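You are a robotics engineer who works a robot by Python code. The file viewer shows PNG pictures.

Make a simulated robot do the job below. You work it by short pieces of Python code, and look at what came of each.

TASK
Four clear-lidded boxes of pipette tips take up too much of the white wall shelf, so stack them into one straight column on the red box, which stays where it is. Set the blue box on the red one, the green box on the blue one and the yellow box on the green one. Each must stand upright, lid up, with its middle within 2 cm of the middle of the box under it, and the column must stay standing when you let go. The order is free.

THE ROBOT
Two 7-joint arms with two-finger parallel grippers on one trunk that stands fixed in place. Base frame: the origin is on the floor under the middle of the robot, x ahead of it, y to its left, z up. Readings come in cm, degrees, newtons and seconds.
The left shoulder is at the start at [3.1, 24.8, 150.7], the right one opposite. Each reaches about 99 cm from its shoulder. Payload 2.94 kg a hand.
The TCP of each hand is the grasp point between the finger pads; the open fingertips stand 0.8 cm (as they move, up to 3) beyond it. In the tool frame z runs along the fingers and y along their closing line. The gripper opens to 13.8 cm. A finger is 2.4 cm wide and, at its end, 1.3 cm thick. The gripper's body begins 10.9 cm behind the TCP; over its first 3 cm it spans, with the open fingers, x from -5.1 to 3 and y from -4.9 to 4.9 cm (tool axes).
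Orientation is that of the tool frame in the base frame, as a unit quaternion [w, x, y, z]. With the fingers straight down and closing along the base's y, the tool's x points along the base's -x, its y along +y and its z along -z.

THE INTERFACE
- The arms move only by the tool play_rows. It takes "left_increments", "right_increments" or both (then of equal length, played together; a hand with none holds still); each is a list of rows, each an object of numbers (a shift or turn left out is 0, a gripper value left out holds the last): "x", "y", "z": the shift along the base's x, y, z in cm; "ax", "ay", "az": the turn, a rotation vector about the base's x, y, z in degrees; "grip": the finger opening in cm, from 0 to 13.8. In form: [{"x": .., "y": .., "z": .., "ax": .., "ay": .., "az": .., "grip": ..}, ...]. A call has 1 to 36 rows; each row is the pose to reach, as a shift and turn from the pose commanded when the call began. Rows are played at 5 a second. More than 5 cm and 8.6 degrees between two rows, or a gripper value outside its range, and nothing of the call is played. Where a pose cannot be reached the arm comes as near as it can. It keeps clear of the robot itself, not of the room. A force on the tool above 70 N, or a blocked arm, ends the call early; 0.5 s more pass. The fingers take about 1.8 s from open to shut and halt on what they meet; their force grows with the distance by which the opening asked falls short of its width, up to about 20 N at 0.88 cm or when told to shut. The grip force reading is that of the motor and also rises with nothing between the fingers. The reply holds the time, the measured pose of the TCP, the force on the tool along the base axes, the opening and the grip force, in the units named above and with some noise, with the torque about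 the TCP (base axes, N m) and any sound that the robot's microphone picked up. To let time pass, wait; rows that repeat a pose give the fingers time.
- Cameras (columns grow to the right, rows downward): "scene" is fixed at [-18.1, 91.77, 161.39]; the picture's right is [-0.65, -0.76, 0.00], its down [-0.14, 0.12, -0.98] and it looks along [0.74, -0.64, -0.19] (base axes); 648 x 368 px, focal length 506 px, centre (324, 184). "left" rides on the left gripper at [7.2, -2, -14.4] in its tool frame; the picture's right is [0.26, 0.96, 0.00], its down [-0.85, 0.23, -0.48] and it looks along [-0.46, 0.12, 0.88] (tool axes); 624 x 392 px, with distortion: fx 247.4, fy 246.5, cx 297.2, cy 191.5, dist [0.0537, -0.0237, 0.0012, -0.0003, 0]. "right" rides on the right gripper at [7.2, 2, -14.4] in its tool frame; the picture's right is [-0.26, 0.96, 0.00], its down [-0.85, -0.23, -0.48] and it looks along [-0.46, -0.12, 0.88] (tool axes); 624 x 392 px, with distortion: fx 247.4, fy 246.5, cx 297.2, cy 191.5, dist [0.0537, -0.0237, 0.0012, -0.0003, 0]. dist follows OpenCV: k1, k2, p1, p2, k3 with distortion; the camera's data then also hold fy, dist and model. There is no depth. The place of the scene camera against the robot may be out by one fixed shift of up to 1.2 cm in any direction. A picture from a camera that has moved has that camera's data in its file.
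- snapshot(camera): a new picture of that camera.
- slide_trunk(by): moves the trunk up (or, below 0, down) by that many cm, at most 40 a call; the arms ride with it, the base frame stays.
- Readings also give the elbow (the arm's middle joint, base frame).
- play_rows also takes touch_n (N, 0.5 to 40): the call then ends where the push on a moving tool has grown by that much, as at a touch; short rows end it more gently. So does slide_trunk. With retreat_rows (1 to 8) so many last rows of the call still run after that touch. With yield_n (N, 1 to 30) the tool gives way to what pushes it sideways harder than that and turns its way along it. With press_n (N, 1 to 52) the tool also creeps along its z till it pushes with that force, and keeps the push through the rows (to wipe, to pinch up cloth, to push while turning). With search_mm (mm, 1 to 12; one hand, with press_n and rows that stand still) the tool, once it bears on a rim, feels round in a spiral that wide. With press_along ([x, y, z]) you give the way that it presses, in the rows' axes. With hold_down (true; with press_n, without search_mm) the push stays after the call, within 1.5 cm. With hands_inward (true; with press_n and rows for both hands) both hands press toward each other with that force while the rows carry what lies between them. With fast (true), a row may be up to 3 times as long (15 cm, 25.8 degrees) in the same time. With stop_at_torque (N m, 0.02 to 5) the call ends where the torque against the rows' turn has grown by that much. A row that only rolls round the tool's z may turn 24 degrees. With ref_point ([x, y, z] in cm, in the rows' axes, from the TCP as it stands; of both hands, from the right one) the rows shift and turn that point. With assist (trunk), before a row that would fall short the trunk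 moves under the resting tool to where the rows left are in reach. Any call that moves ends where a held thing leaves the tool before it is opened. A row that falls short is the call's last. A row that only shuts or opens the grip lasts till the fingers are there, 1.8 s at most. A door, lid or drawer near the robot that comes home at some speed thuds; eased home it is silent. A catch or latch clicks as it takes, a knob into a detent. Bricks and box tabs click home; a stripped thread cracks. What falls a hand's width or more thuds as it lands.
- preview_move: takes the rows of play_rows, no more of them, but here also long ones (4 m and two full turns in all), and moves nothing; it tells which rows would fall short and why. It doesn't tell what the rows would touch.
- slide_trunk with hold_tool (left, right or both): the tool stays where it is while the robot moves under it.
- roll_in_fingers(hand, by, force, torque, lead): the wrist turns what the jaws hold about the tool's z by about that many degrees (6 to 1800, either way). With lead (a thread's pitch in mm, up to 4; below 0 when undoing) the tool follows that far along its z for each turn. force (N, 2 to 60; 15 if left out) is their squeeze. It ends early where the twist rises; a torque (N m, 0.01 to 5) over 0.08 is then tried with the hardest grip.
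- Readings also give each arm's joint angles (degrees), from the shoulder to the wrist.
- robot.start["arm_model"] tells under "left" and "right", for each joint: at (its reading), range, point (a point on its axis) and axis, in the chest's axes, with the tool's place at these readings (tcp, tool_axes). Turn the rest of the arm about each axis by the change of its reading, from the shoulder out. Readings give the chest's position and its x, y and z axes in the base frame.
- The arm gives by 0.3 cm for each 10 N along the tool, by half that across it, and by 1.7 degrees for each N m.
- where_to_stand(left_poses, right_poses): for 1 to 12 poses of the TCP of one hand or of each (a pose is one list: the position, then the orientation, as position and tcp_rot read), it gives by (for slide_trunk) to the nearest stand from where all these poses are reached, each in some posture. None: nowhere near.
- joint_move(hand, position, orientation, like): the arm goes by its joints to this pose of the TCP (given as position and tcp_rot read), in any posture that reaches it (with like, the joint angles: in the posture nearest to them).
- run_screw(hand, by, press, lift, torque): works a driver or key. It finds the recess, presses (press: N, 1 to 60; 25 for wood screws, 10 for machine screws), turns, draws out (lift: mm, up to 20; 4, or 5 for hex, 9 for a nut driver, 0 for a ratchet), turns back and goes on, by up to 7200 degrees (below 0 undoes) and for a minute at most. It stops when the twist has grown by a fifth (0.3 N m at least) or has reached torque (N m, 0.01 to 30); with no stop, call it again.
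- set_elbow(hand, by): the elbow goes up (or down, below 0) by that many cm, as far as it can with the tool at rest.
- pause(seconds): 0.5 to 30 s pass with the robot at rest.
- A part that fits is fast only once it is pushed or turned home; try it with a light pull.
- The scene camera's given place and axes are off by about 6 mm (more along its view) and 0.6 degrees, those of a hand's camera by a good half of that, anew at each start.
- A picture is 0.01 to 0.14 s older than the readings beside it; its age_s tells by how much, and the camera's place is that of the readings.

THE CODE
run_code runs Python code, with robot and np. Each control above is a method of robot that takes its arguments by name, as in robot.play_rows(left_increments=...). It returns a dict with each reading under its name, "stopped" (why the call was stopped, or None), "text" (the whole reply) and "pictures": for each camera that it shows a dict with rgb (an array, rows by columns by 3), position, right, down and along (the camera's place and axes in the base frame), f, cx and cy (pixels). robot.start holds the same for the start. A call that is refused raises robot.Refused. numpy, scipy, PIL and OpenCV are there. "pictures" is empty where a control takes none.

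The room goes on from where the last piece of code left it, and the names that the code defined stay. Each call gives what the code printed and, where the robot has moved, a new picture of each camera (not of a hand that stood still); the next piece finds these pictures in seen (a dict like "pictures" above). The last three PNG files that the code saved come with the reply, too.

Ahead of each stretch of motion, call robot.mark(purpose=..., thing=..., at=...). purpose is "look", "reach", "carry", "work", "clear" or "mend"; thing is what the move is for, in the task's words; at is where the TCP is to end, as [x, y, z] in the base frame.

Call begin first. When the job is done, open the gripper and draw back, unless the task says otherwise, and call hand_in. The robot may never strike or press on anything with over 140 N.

Request:
begin()

```text
The code runs in /workdir/runs/start0.
time_s: 0.0
left_position: [25.03, 35.22, 158.2]
left_tcp_rot: [0.001, -0.001, 1.0, 0.0]
left_ft_force: [0.0, 0.4, -1.0]
left_ft_torque: [-0.02, 0.02, -0.01]
left_finger_gap: 13.8
left_grip_force: 0.0
left_joint angles: [28.1, 119.2, 10.1, 113.4, -45.7, 110.1, -144.3]
left_elbow: [1.91, 57.03, 169.87]
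right_position: [50.38, 8.02, 156.31]
right_tcp_rot: [0.0, -0.001, 1.0, 0.0]
right_ft_force: [0.2, 0.6, -0.1]
right_ft_torque: [0.02, 0.01, 0.0]
right_finger_gap: 13.79
right_grip_force: 0.1
right_joint angles: [122.3, 29.2, -85.9, 59.7, -56.3, 100.1, -123.0]
right_elbow: [35.22, -22.4, 174.37]
trunk travel left (down, up): [-67.5, 5.9]
chest position: [0.0, 0.11, 150.43]
chest axes: [[1.0, 0.0004, -0.0012], [-0.0004, 1.0, -0.0004], [0.0012, 0.0004, 1.0]]
at 0 s; pictures: scene, right, left
```

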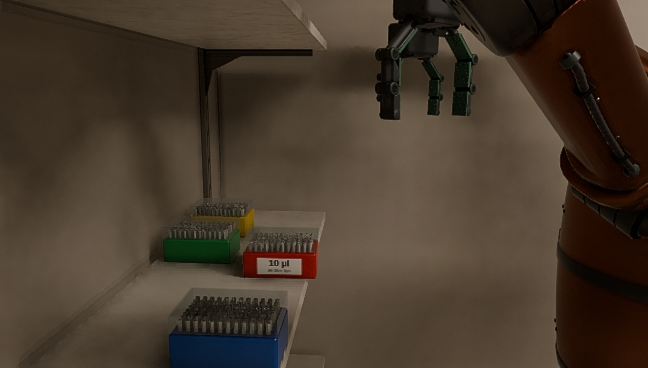

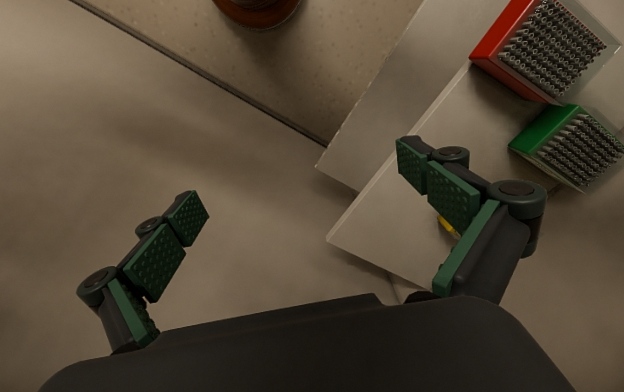

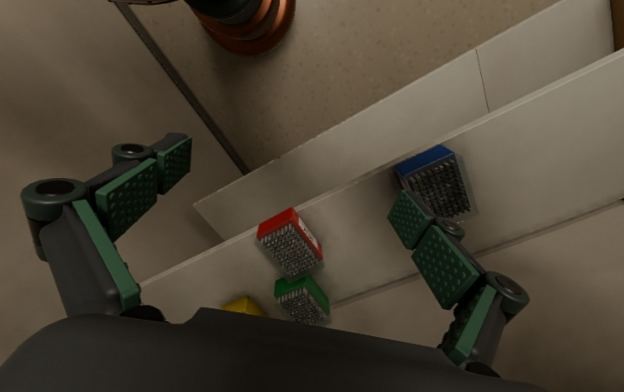

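```python
import cv2, json
from PIL import Image
S=robot.start
print(S.keys())
for k,p in S['pictures'].items():
    print(k,{a:(b if a!='rgb' else b.shape) for a,b in p.items()})
def save(p,name,s=3,crop=None,gain=1.6):
    im=p['rgb']
    if crop: im=im[crop[1]:crop[3],crop[0]:crop[2]]
    im=np.clip(255*((im/255.)**0.7)*1.1,0,255).astype(np.uint8)
    im=cv2.resize(im,None,fx=s,fy=s,interpolation=cv2.INTER_CUBIC)
    Image.fromarray(im).save(name)
for k in ['scene','left','right']:
    save(S['pictures'][k],k+'0.png',s=3)
print(S['arm_model'])
```

```text
dict_keys(['stopped', 'text', 'time_s', 'left_position', 'left_tcp_rot', 'left_ft_force', 'left_ft_torque', 'left_finger_gap', 'left_grip_force', 'left_joint angles', 'left_elbow', 'right_position', 'right_tcp_rot', 'right_ft_force', 'right_ft_torque', 'right_finger_gap', 'right_grip_force', 'right_joint angles', 'right_elbow', 'trunk travel left (down, up)', 'chest position', 'chest axes', 'pictures', 'arm_model'])
scene {'position': array([-18.1 ,  91.77, 161.39]), 'right': array([-0.6547, -0.7559,  0.    ]), 'down': array([-0.1427,  0.1236, -0.982 ]), 'along': array([ 0.7423, -0.6429, -0.1888]), 'f': 505.5, 'cx': 324.0, 'cy': 184.0, 'age_s': 0.034, 'rgb': (368, 648, 3)}
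right {'position': array([ 43.13,   9.9 , 170.67]), 'right': array([2.608e-01, 9.654e-01, 5.000e-04]), 'down': array([ 0.8488, -0.2296,  0.4762]), 'along': array([ 0.4599, -0.1238, -0.8793]), 'f': 247.4, 'cx': 297.2, 'cy': 191.5, 'fy': 246.5, 'dist': array([ 0.0537, -0.0237,  0.0012, -0.0003,  0.    ]), 'model': 'radial', 'age_s': 0.027, 'rgb': (392, 624, 3)}
left {'position': array([ 18.1 ,  33.25, 172.66]), 'right': array([-2.613e-01,  9.653e-01,  2.000e-04]), 'down': array([0.8493, 0.2299, 0.4753]), 'along': array([ 0.4587,  0.1244, -0.8799]), 'f': 247.4, 'cx': 297.2, 'cy': 191.5, 'fy': 246.5, 'dist': array([ 0.0537, -0.0237,  0.0012, -0.0003,  0.    ]), 'model': 'radial', 'age_s': 0.027, 'rgb': (392, 624, 3)}
{'left': {'at': [28.07, 119.24, 10.12, 113.38, -45.73, 110.12, -144.27], 'range': [[-66.0, 170.0], [-23.0, 147.0], [-147.0, 147.0], [2.0, 144.0], [-164.0, 164.0], [-115.0, 115.0], [-172.0, 172.0]], 'point': [[1.97, 17.44, 0.02], [2.99, 24.76, 0.26], [1.89, 34.64, 5.49], [1.81, 57.01, 19.51], [10.94, 53.23, 25.4], [25.02, 35.03, 33.5], [25.03, 35.03, 28.0]], 'axis': [[0.0001, -0.9552, -0.2959], [0.8822, -0.1392, 0.4497], [0.0984, -0.8797, -0.4653], [0.6082, 0.4232, -0.6715], [-0.762, 0.5482, -0.3447], [0.5837, 0.812, 0.0009], [-0.0012, -0.0003, 1.0]], 'slides': [False, False, False, False, False, False, False], 'tcp': [25.05, 35.04, 7.8], 'tool_axes': [[-1.0, -0.0004, -0.0012], [-0.0004, 1.0, 0.0003], [0.0012, 0.0003, -1.0]]}, 'right': {'at': [122.3, 29.24, -85.86, 59.73, -56.28, 100.07, -123.01], 'range': [[-66.0, 170.0], [-23.0, 147.0], [-147.0, 147.0], [2.0, 144.0], [-164.0, 164.0], [-115.0, 115.0], [-172.0, 172.0]], 'point': [[1.97, -17.55, 0.0], [3.81, -23.95, 3.2], [13.1, -24.46, 9.51], [35.19, -22.53, 23.82], [43.16, -15.09, 27.51], [50.24, 7.88, 31.65], [50.25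, 7.89, 26.15]], 'axis': [[-0.0001, -0.9554, 0.2952], [0.5345, -0.2495, -0.8075], [0.8265, -0.0453, 0.5611], [-0.5459, 0.1791, 0.8185], [0.5354, 0.8259, 0.1764], [-0.8391, 0.544, -0.0005], [0.0013, 0.0011, -1.0]], 'slides': [False, False, False, False, False, False, False], 'tcp': [50.28, 7.91, 5.95], 'tool_axes': [[-1.0, -0.0008, -0.0013], [-0.0008, 1.0, 0.0011], [0.0013, 0.0011, -1.0]]}}
at 0 s; pictures: scene0.png, left0.png, right0.png
```

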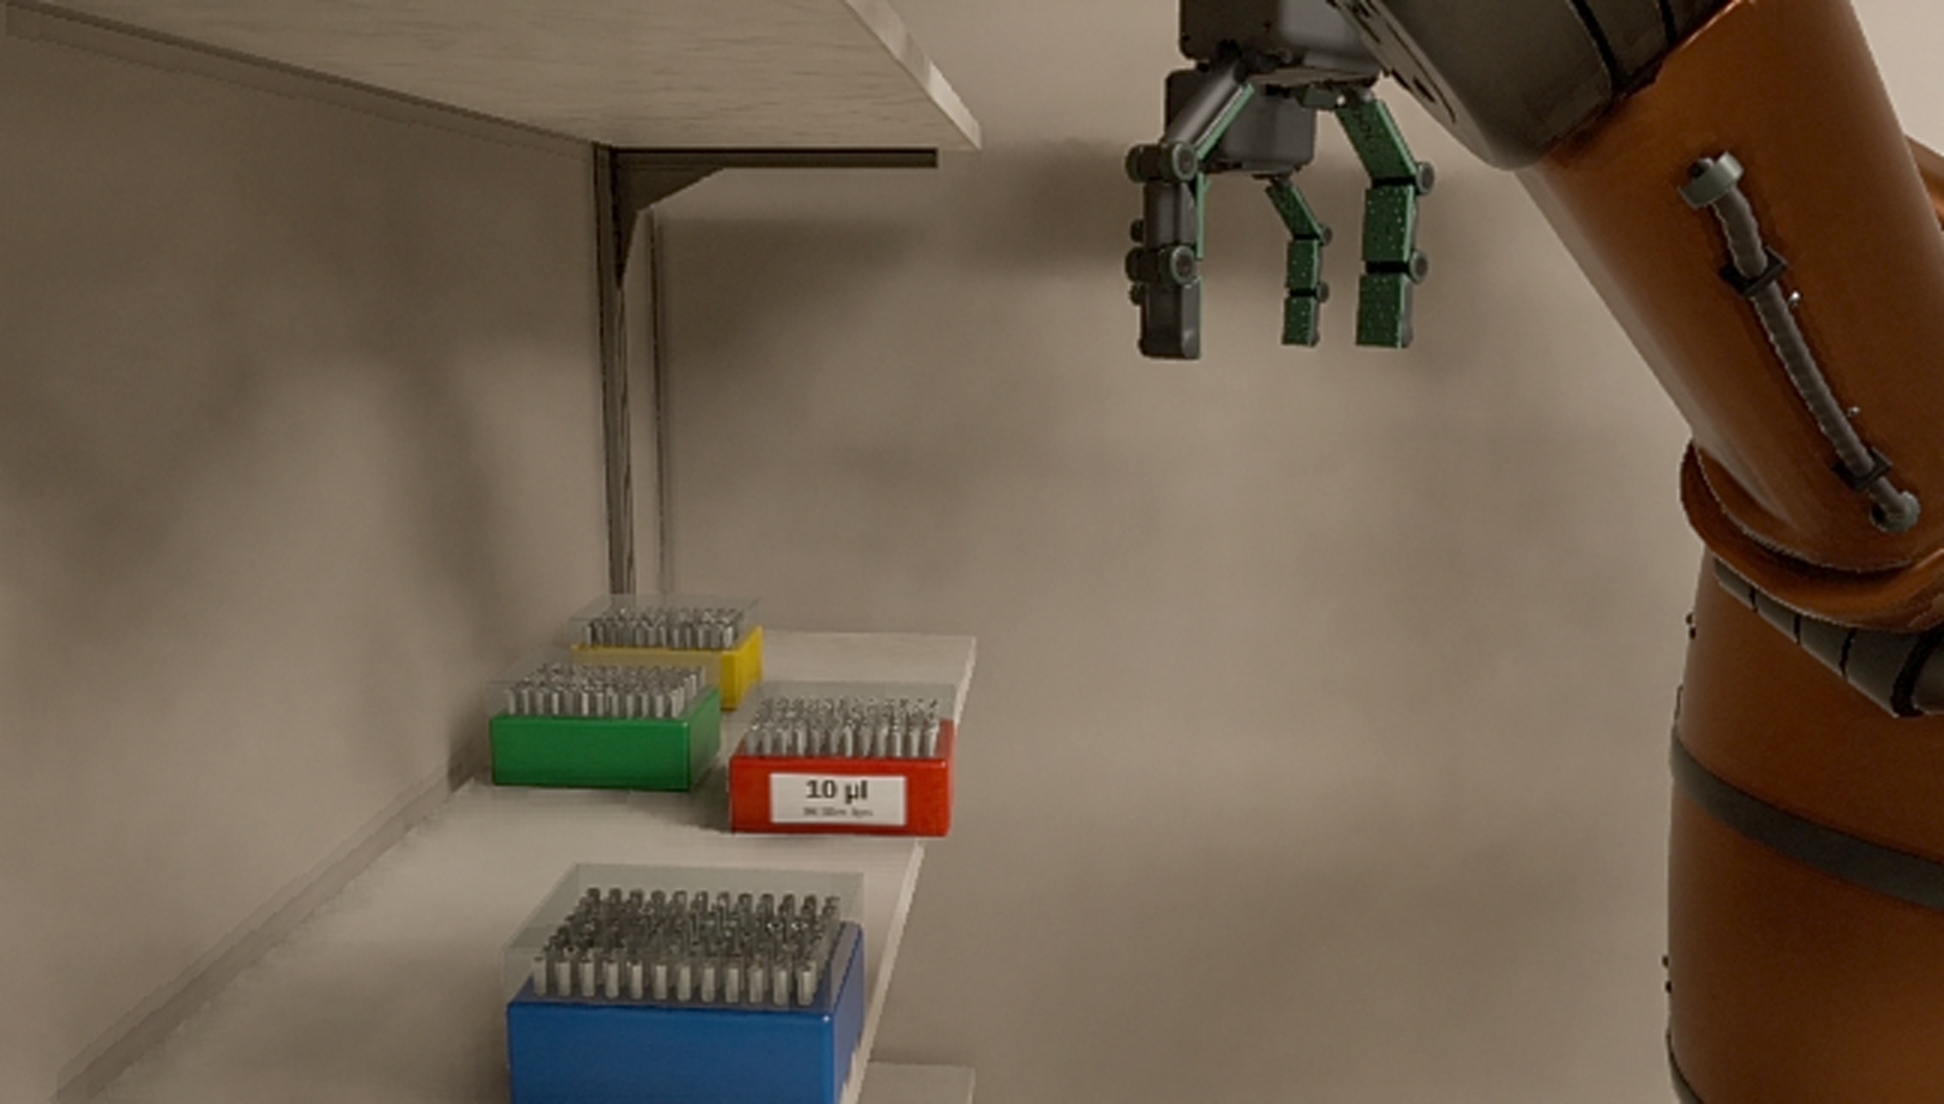

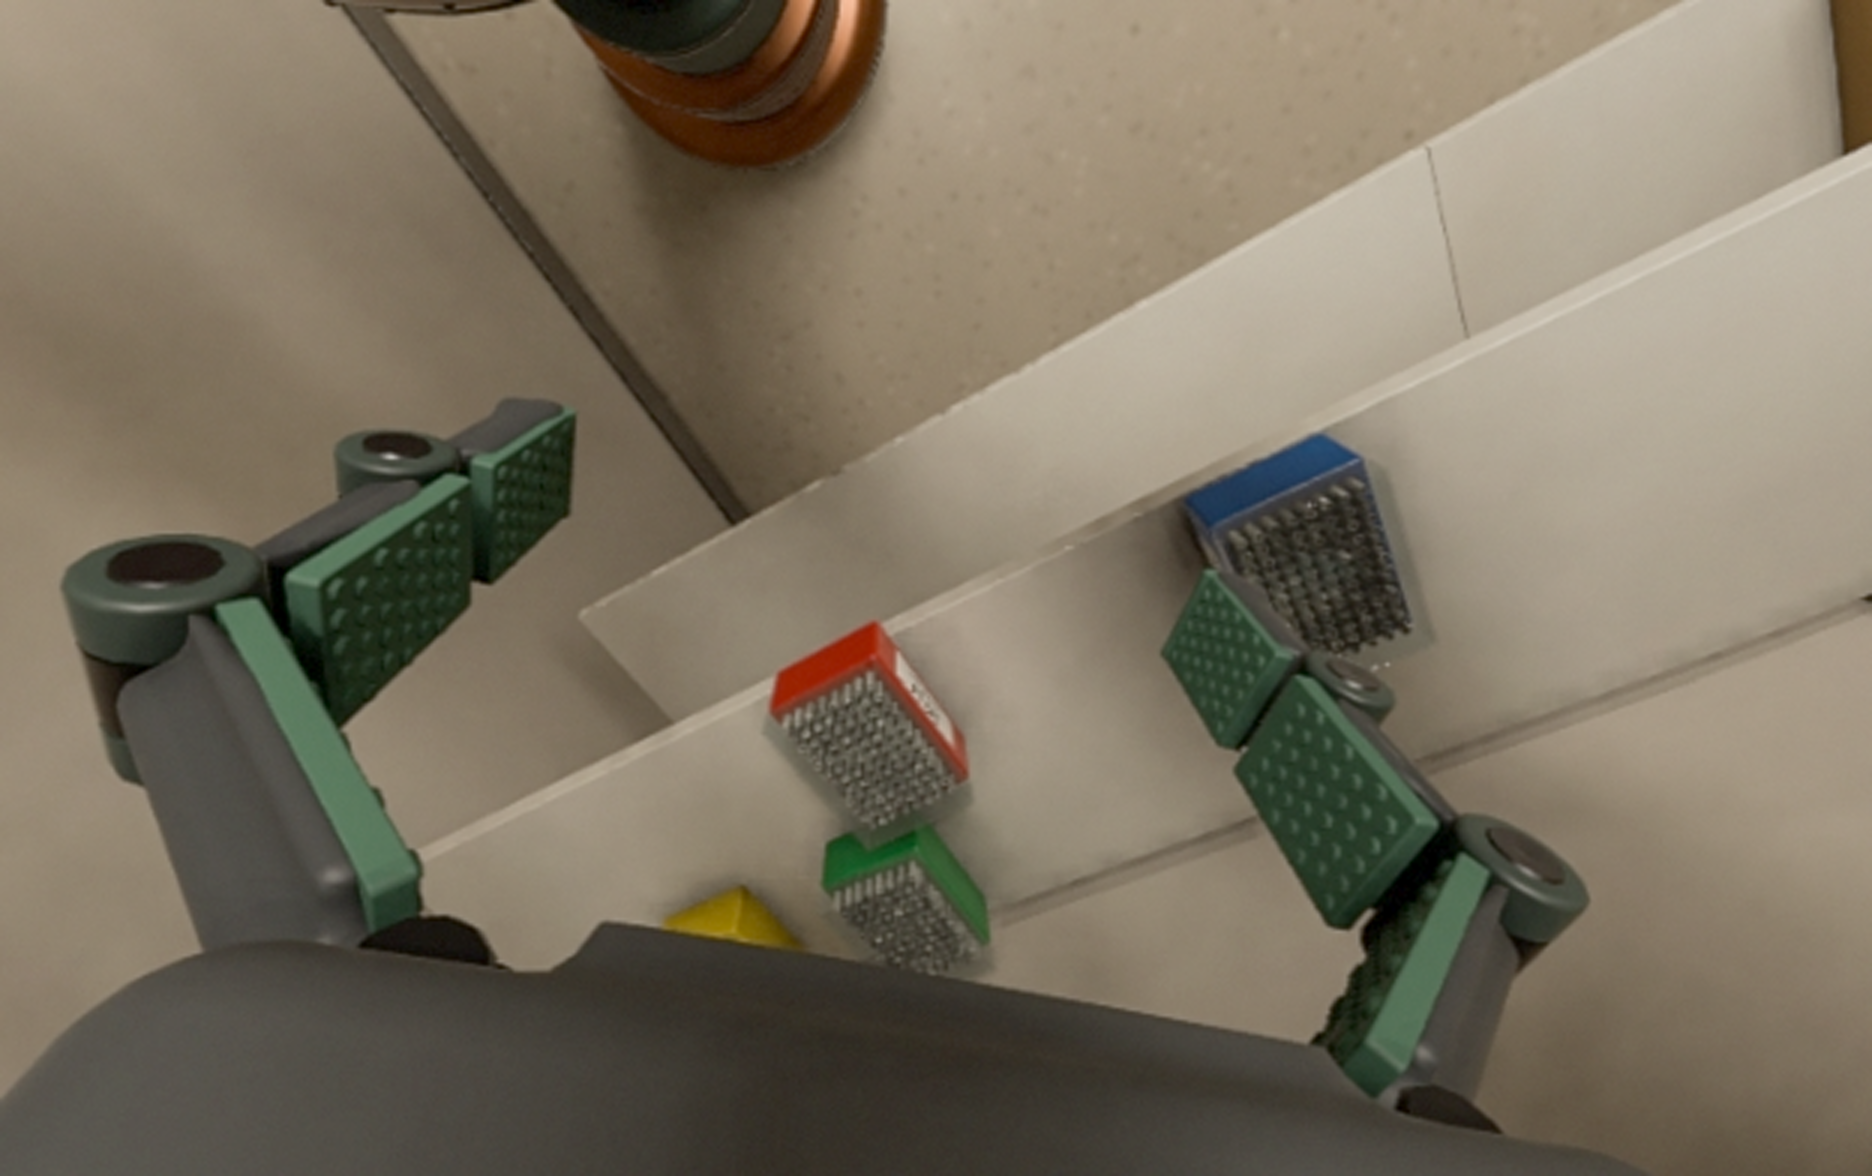

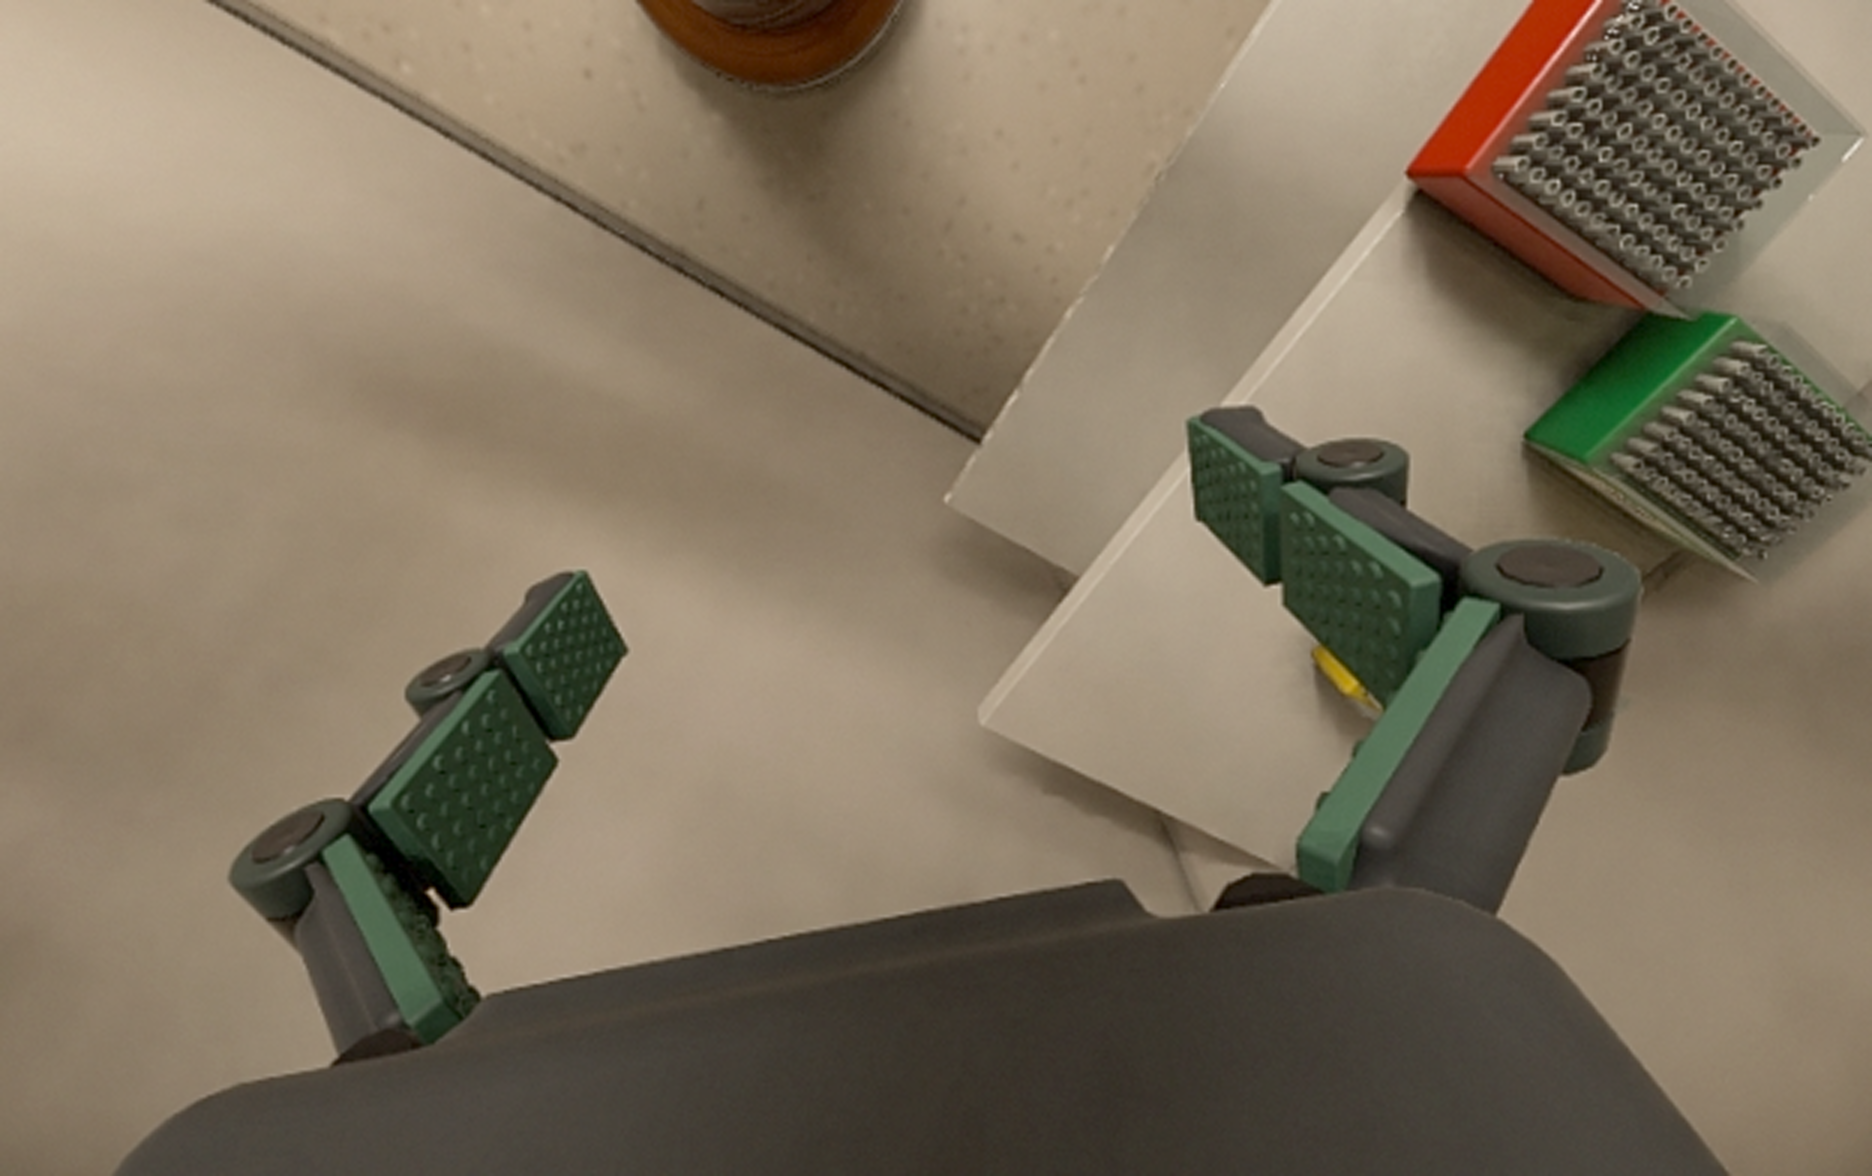

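```python
from scipy.spatial.transform import Rotation as Rot
from scipy.optimize import least_squares
np.set_printoptions(precision=2,suppress=True,linewidth=160)
def KD(p):
    K=np.array([[p['f'],0,p['cx']],[0,p.get('fy',p['f']),p['cy']],[0,0,1.]])
    return K,np.array(p.get('dist',np.zeros(5)),float)
def RC(p): return np.array([p['right'],p['down'],p['along']],float)
def ray(p,uv):
    K,D=KD(p)
    n=cv2.undistortPoints(np.array([[uv]],float),K,D)[0,0]
    d=RC(p).T@np.array([n[0],n[1],1]); return np.array(p['position'],float),d/np.linalg.norm(d)
def proj(p,X):
    K,D=KD(p); X=np.atleast_2d(np.array(X,float))
    Xc=(X-p['position'])@RC(p).T
    return cv2.projectPoints(Xc,np.zeros(3),np.zeros(3),K,D)[0][:,0]
def onz(p,uv,z):
    o,d=ray(p,uv); return o+d*(z-o[2])/d[2]
def tri(*obs):
    A=np.zeros((3,3));b=np.zeros(3);rs=[]
    for p,uv in obs:
        o,d=ray(p,uv);M=np.eye(3)-np.outer(d,d);A+=M;b+=M@o;rs.append((o,M))
    X=np.linalg.solve(A,b)
    return X,[round(float(np.linalg.norm(M@(X-o))),2) for o,M in rs]
def zoom(p,crop,s,name,step=10,lines=None,g=0.7):
    x0,y0,x1,y1=crop
    im=p['rgb'][y0:y1,x0:x1]
    im=np.clip(255*((im/255.)**g)*1.1,0,255).astype(np.uint8)
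    im=cv2.resize(im,None,fx=s,fy=s,interpolation=cv2.INTER_CUBIC).copy()
    T=lambda u,v:(int(round((u-x0+.5)*s-.5)),int(round((v-y0+.5)*s-.5)))
    for u in range((x0//step+1)*step,x1,step):
        a=T(u,y0)[0]; cv2.line(im,(a,0),(a,8),(255,255,0),1); cv2.putText(im,str(u),(a-14,22),0,0.45,(255,255,0),1)
        for v in range((y0//step+1)*step,y1,step):
            cv2.circle(im,T(u,v),1,(0,255,255),-1)
    for v in range((y0//step+1)*step,y1,step):
        a=T(x0,v)[1]; cv2.line(im,(0,a),(8,a),(255,255,0),1); cv2.putText(im,str(v),(10,a+5),0,0.45,(255,255,0),1)
    if lines is not None:
        for A,B,c in lines:
            pts=proj(p,np.linspace(A,B,8))
            for i in range(7): cv2.line(im,T(*pts[i]),T(*pts[i+1]),c,1,cv2.LINE_AA)
    Image.fromarray(im).save(name)
P0=S['pictures']
zoom(P0['scene'],(150,185,335,290),9,'a.png')
zoom(P0['left'],(210,195,345,335),9,'b.png')
zoom(P0['right'],(460,0,624,200),7,'c.png')
```

```text
at 0 s; pictures: a.png, b.png, c.png
```

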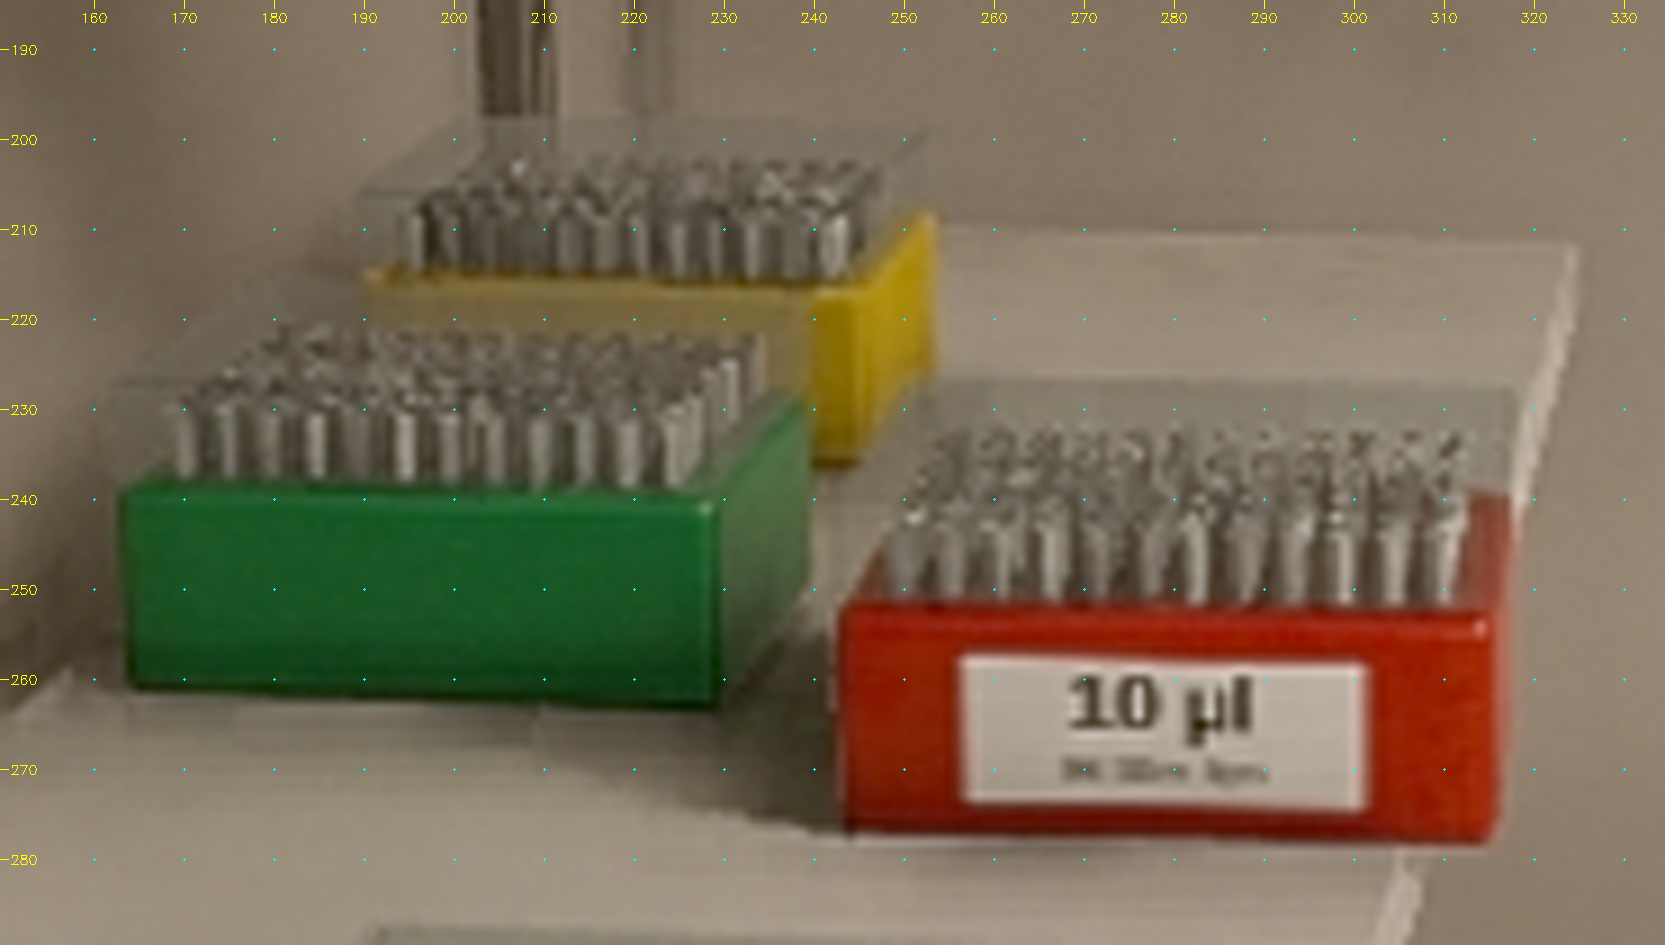

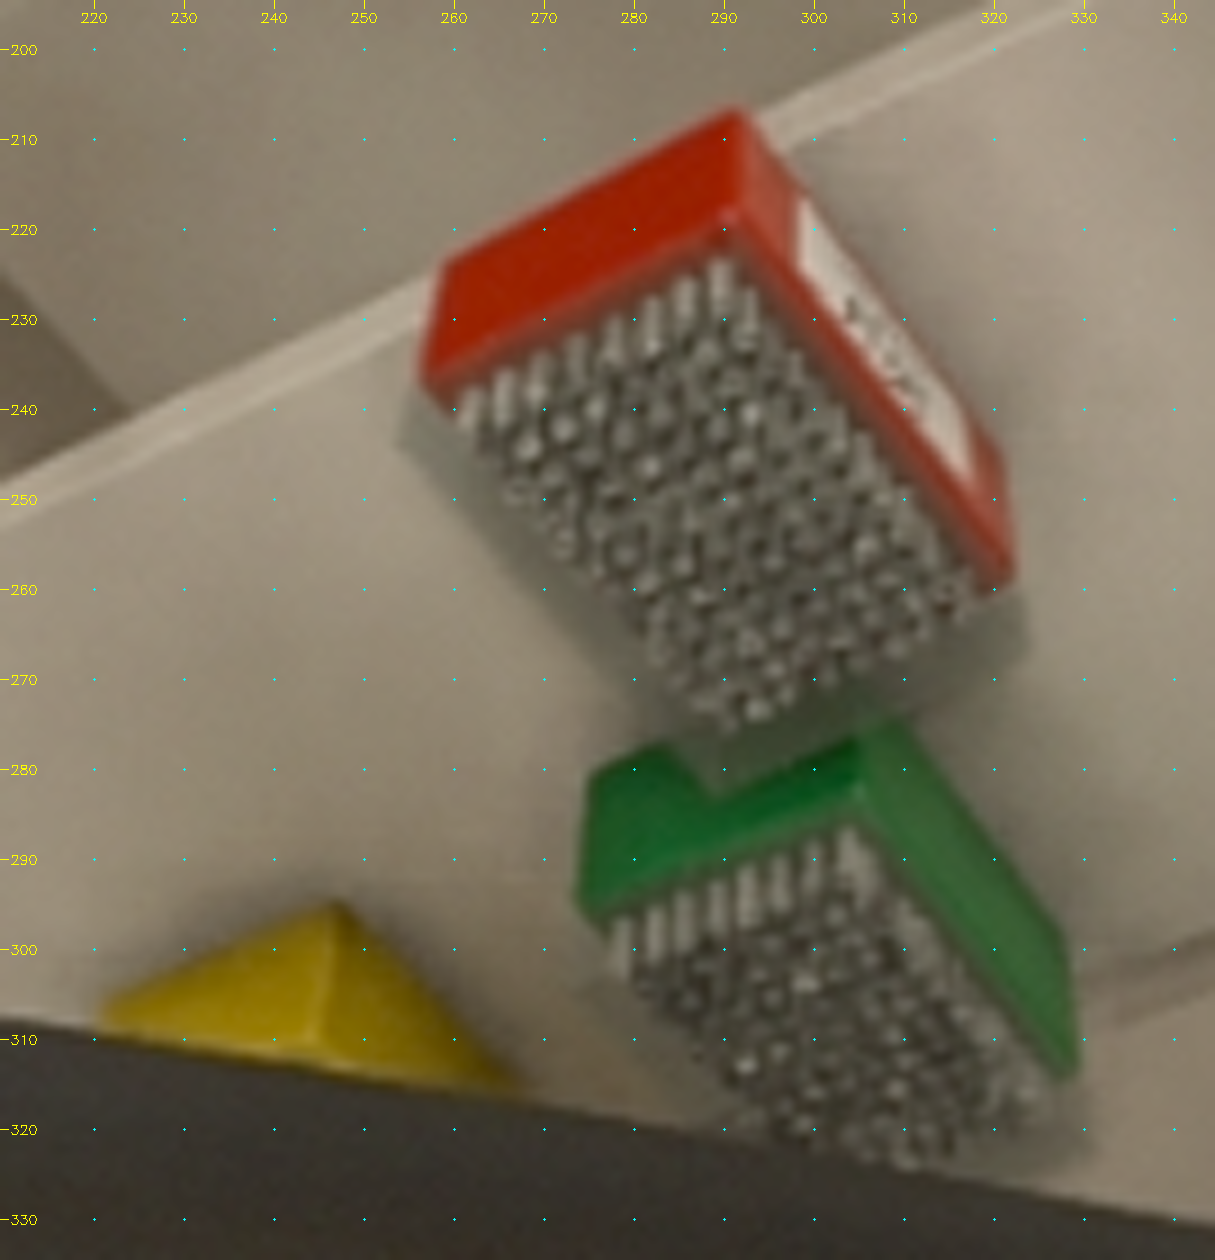

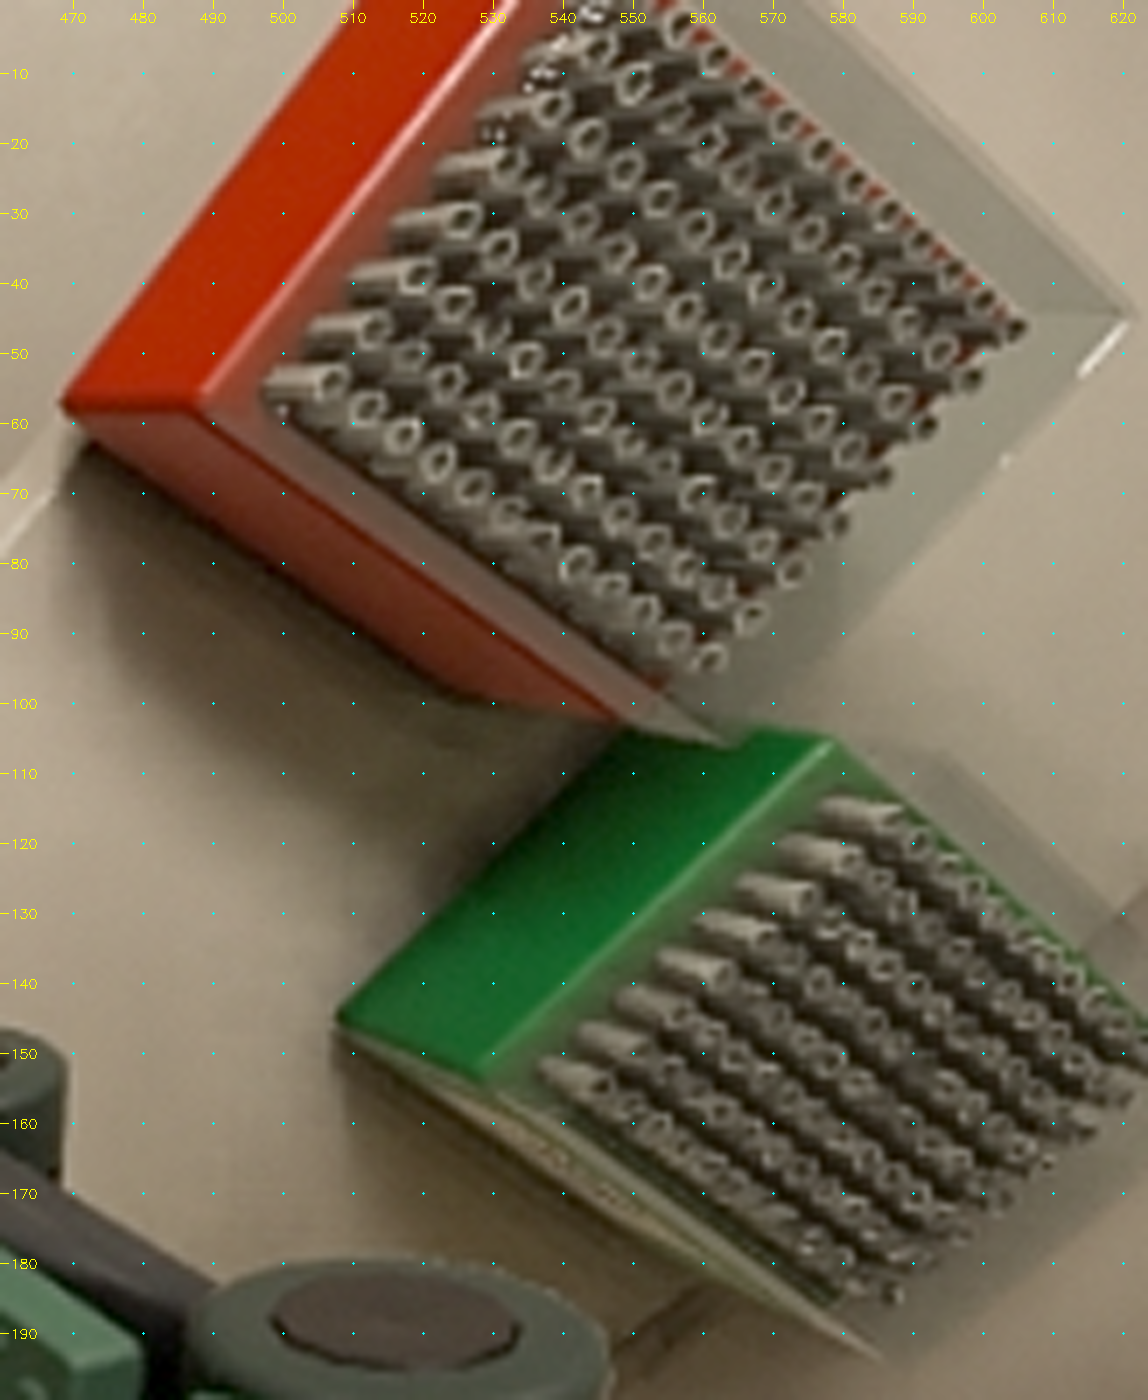

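```python
sc,L,R=P0['scene'],P0['left'],P0['right']
for n,o in dict(
 r_fnb=[(sc,(315.5,278.5)),(L,(291.8,206.2))],
 r_fnt=[(sc,(316,252.5)),(L,(291,218.5))],
 r_ffb=[(L,(259,223.5)),(R,(468,57))],
 r_fft=[(L,(256,237)),(R,(488,58)),(sc,(318,239.3))],
 r_bnb=[(sc,(243.3,277.3)),(L,(321,245))],
 r_bnt=[(sc,(242.7,251.5)),(L,(322.5,259.5))],
 r_bnl=[(R,(621,44.5)),(L,(324.3,267.5))],
 r_bfl=[(R,(564.5,106.5)),(L,(289,283.5)),(sc,(252,226.3))],
 r_ffl=[(L,(253.2,243.5)),(sc,(318,227.5))],
 g_fnt=[(sc,(229,240)),(L,(305.5,282.5)),(R,(578.5,105))],
 g_ffb=[(L,(275,281)),(R,(507.5,145.5))],
 g_fft=[(L,(273.3,296)),(R,(528.5,154)),(sc,(239.5,228.5))],
 g_bnb=[(sc,(164,261)),(L,(327.5,299))],
 g_bnt=[(sc,(162.7,238.5)),(L,(329.5,314))],
 y_fnb=[(sc,(245,236.5)),(L,(247,294.5))],
 y_fnt=[(sc,(245,216.5)),(L,(244.5,310.5))],
 shelfcorner=[(sc,(324,212)),(R,(328,241))],
 ).items(): print(n,*tri(*o))
zoom(sc,(150,270,335,368),9,'a.png')
zoom(L,(380,130,495,240),10,'b.png')
zoom(sc,(180,0,340,110),9,'c.png')
```

```text
r_fnb [ 44.52  39.3  129.19] [0.13, 0.13]
r_fnt [ 44.44  39.22 133.81] [0.15, 0.15]
r_ffb [ 49.84  33.44 129.81] [0.15, 0.15]
r_fft [ 50.23  33.69 133.74] [0.19, 0.34, 0.28]
r_bnb [ 52.92  48.35 129.15] [0.23, 0.23]
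r_bnt [ 52.94  48.28 133.73] [0.25, 0.25]
r_bnl [ 52.1   47.93 136.12] [0.3, 0.3]
r_bfl [ 58.54  42.58 135.98] [0.44, 0.22, 0.33]
r_ffl [ 50.67  33.44 135.74] [0.21, 0.21]
g_fnt [ 59.85  46.63 133.75] [0.46, 0.19, 0.52]
g_ffb [ 65.28  40.42 129.96] [0.22, 0.22]
g_fft [ 65.82  40.82 133.72] [0.32, 0.42, 0.34]
g_bnb [ 69.41  55.33 129.26] [0.22, 0.22]
g_bnt [ 69.31  55.32 133.6 ] [0.28, 0.28]
y_fnb [ 73.49  35.04 129.04] [0.29, 0.29]
y_fnt [ 73.08  35.2  133.71] [0.21, 0.21]
shelfcorner [ 78.73   7.46 129.03] [0.4, 0.4]
at 0 s; pictures: a.png, b.png, c.png
```

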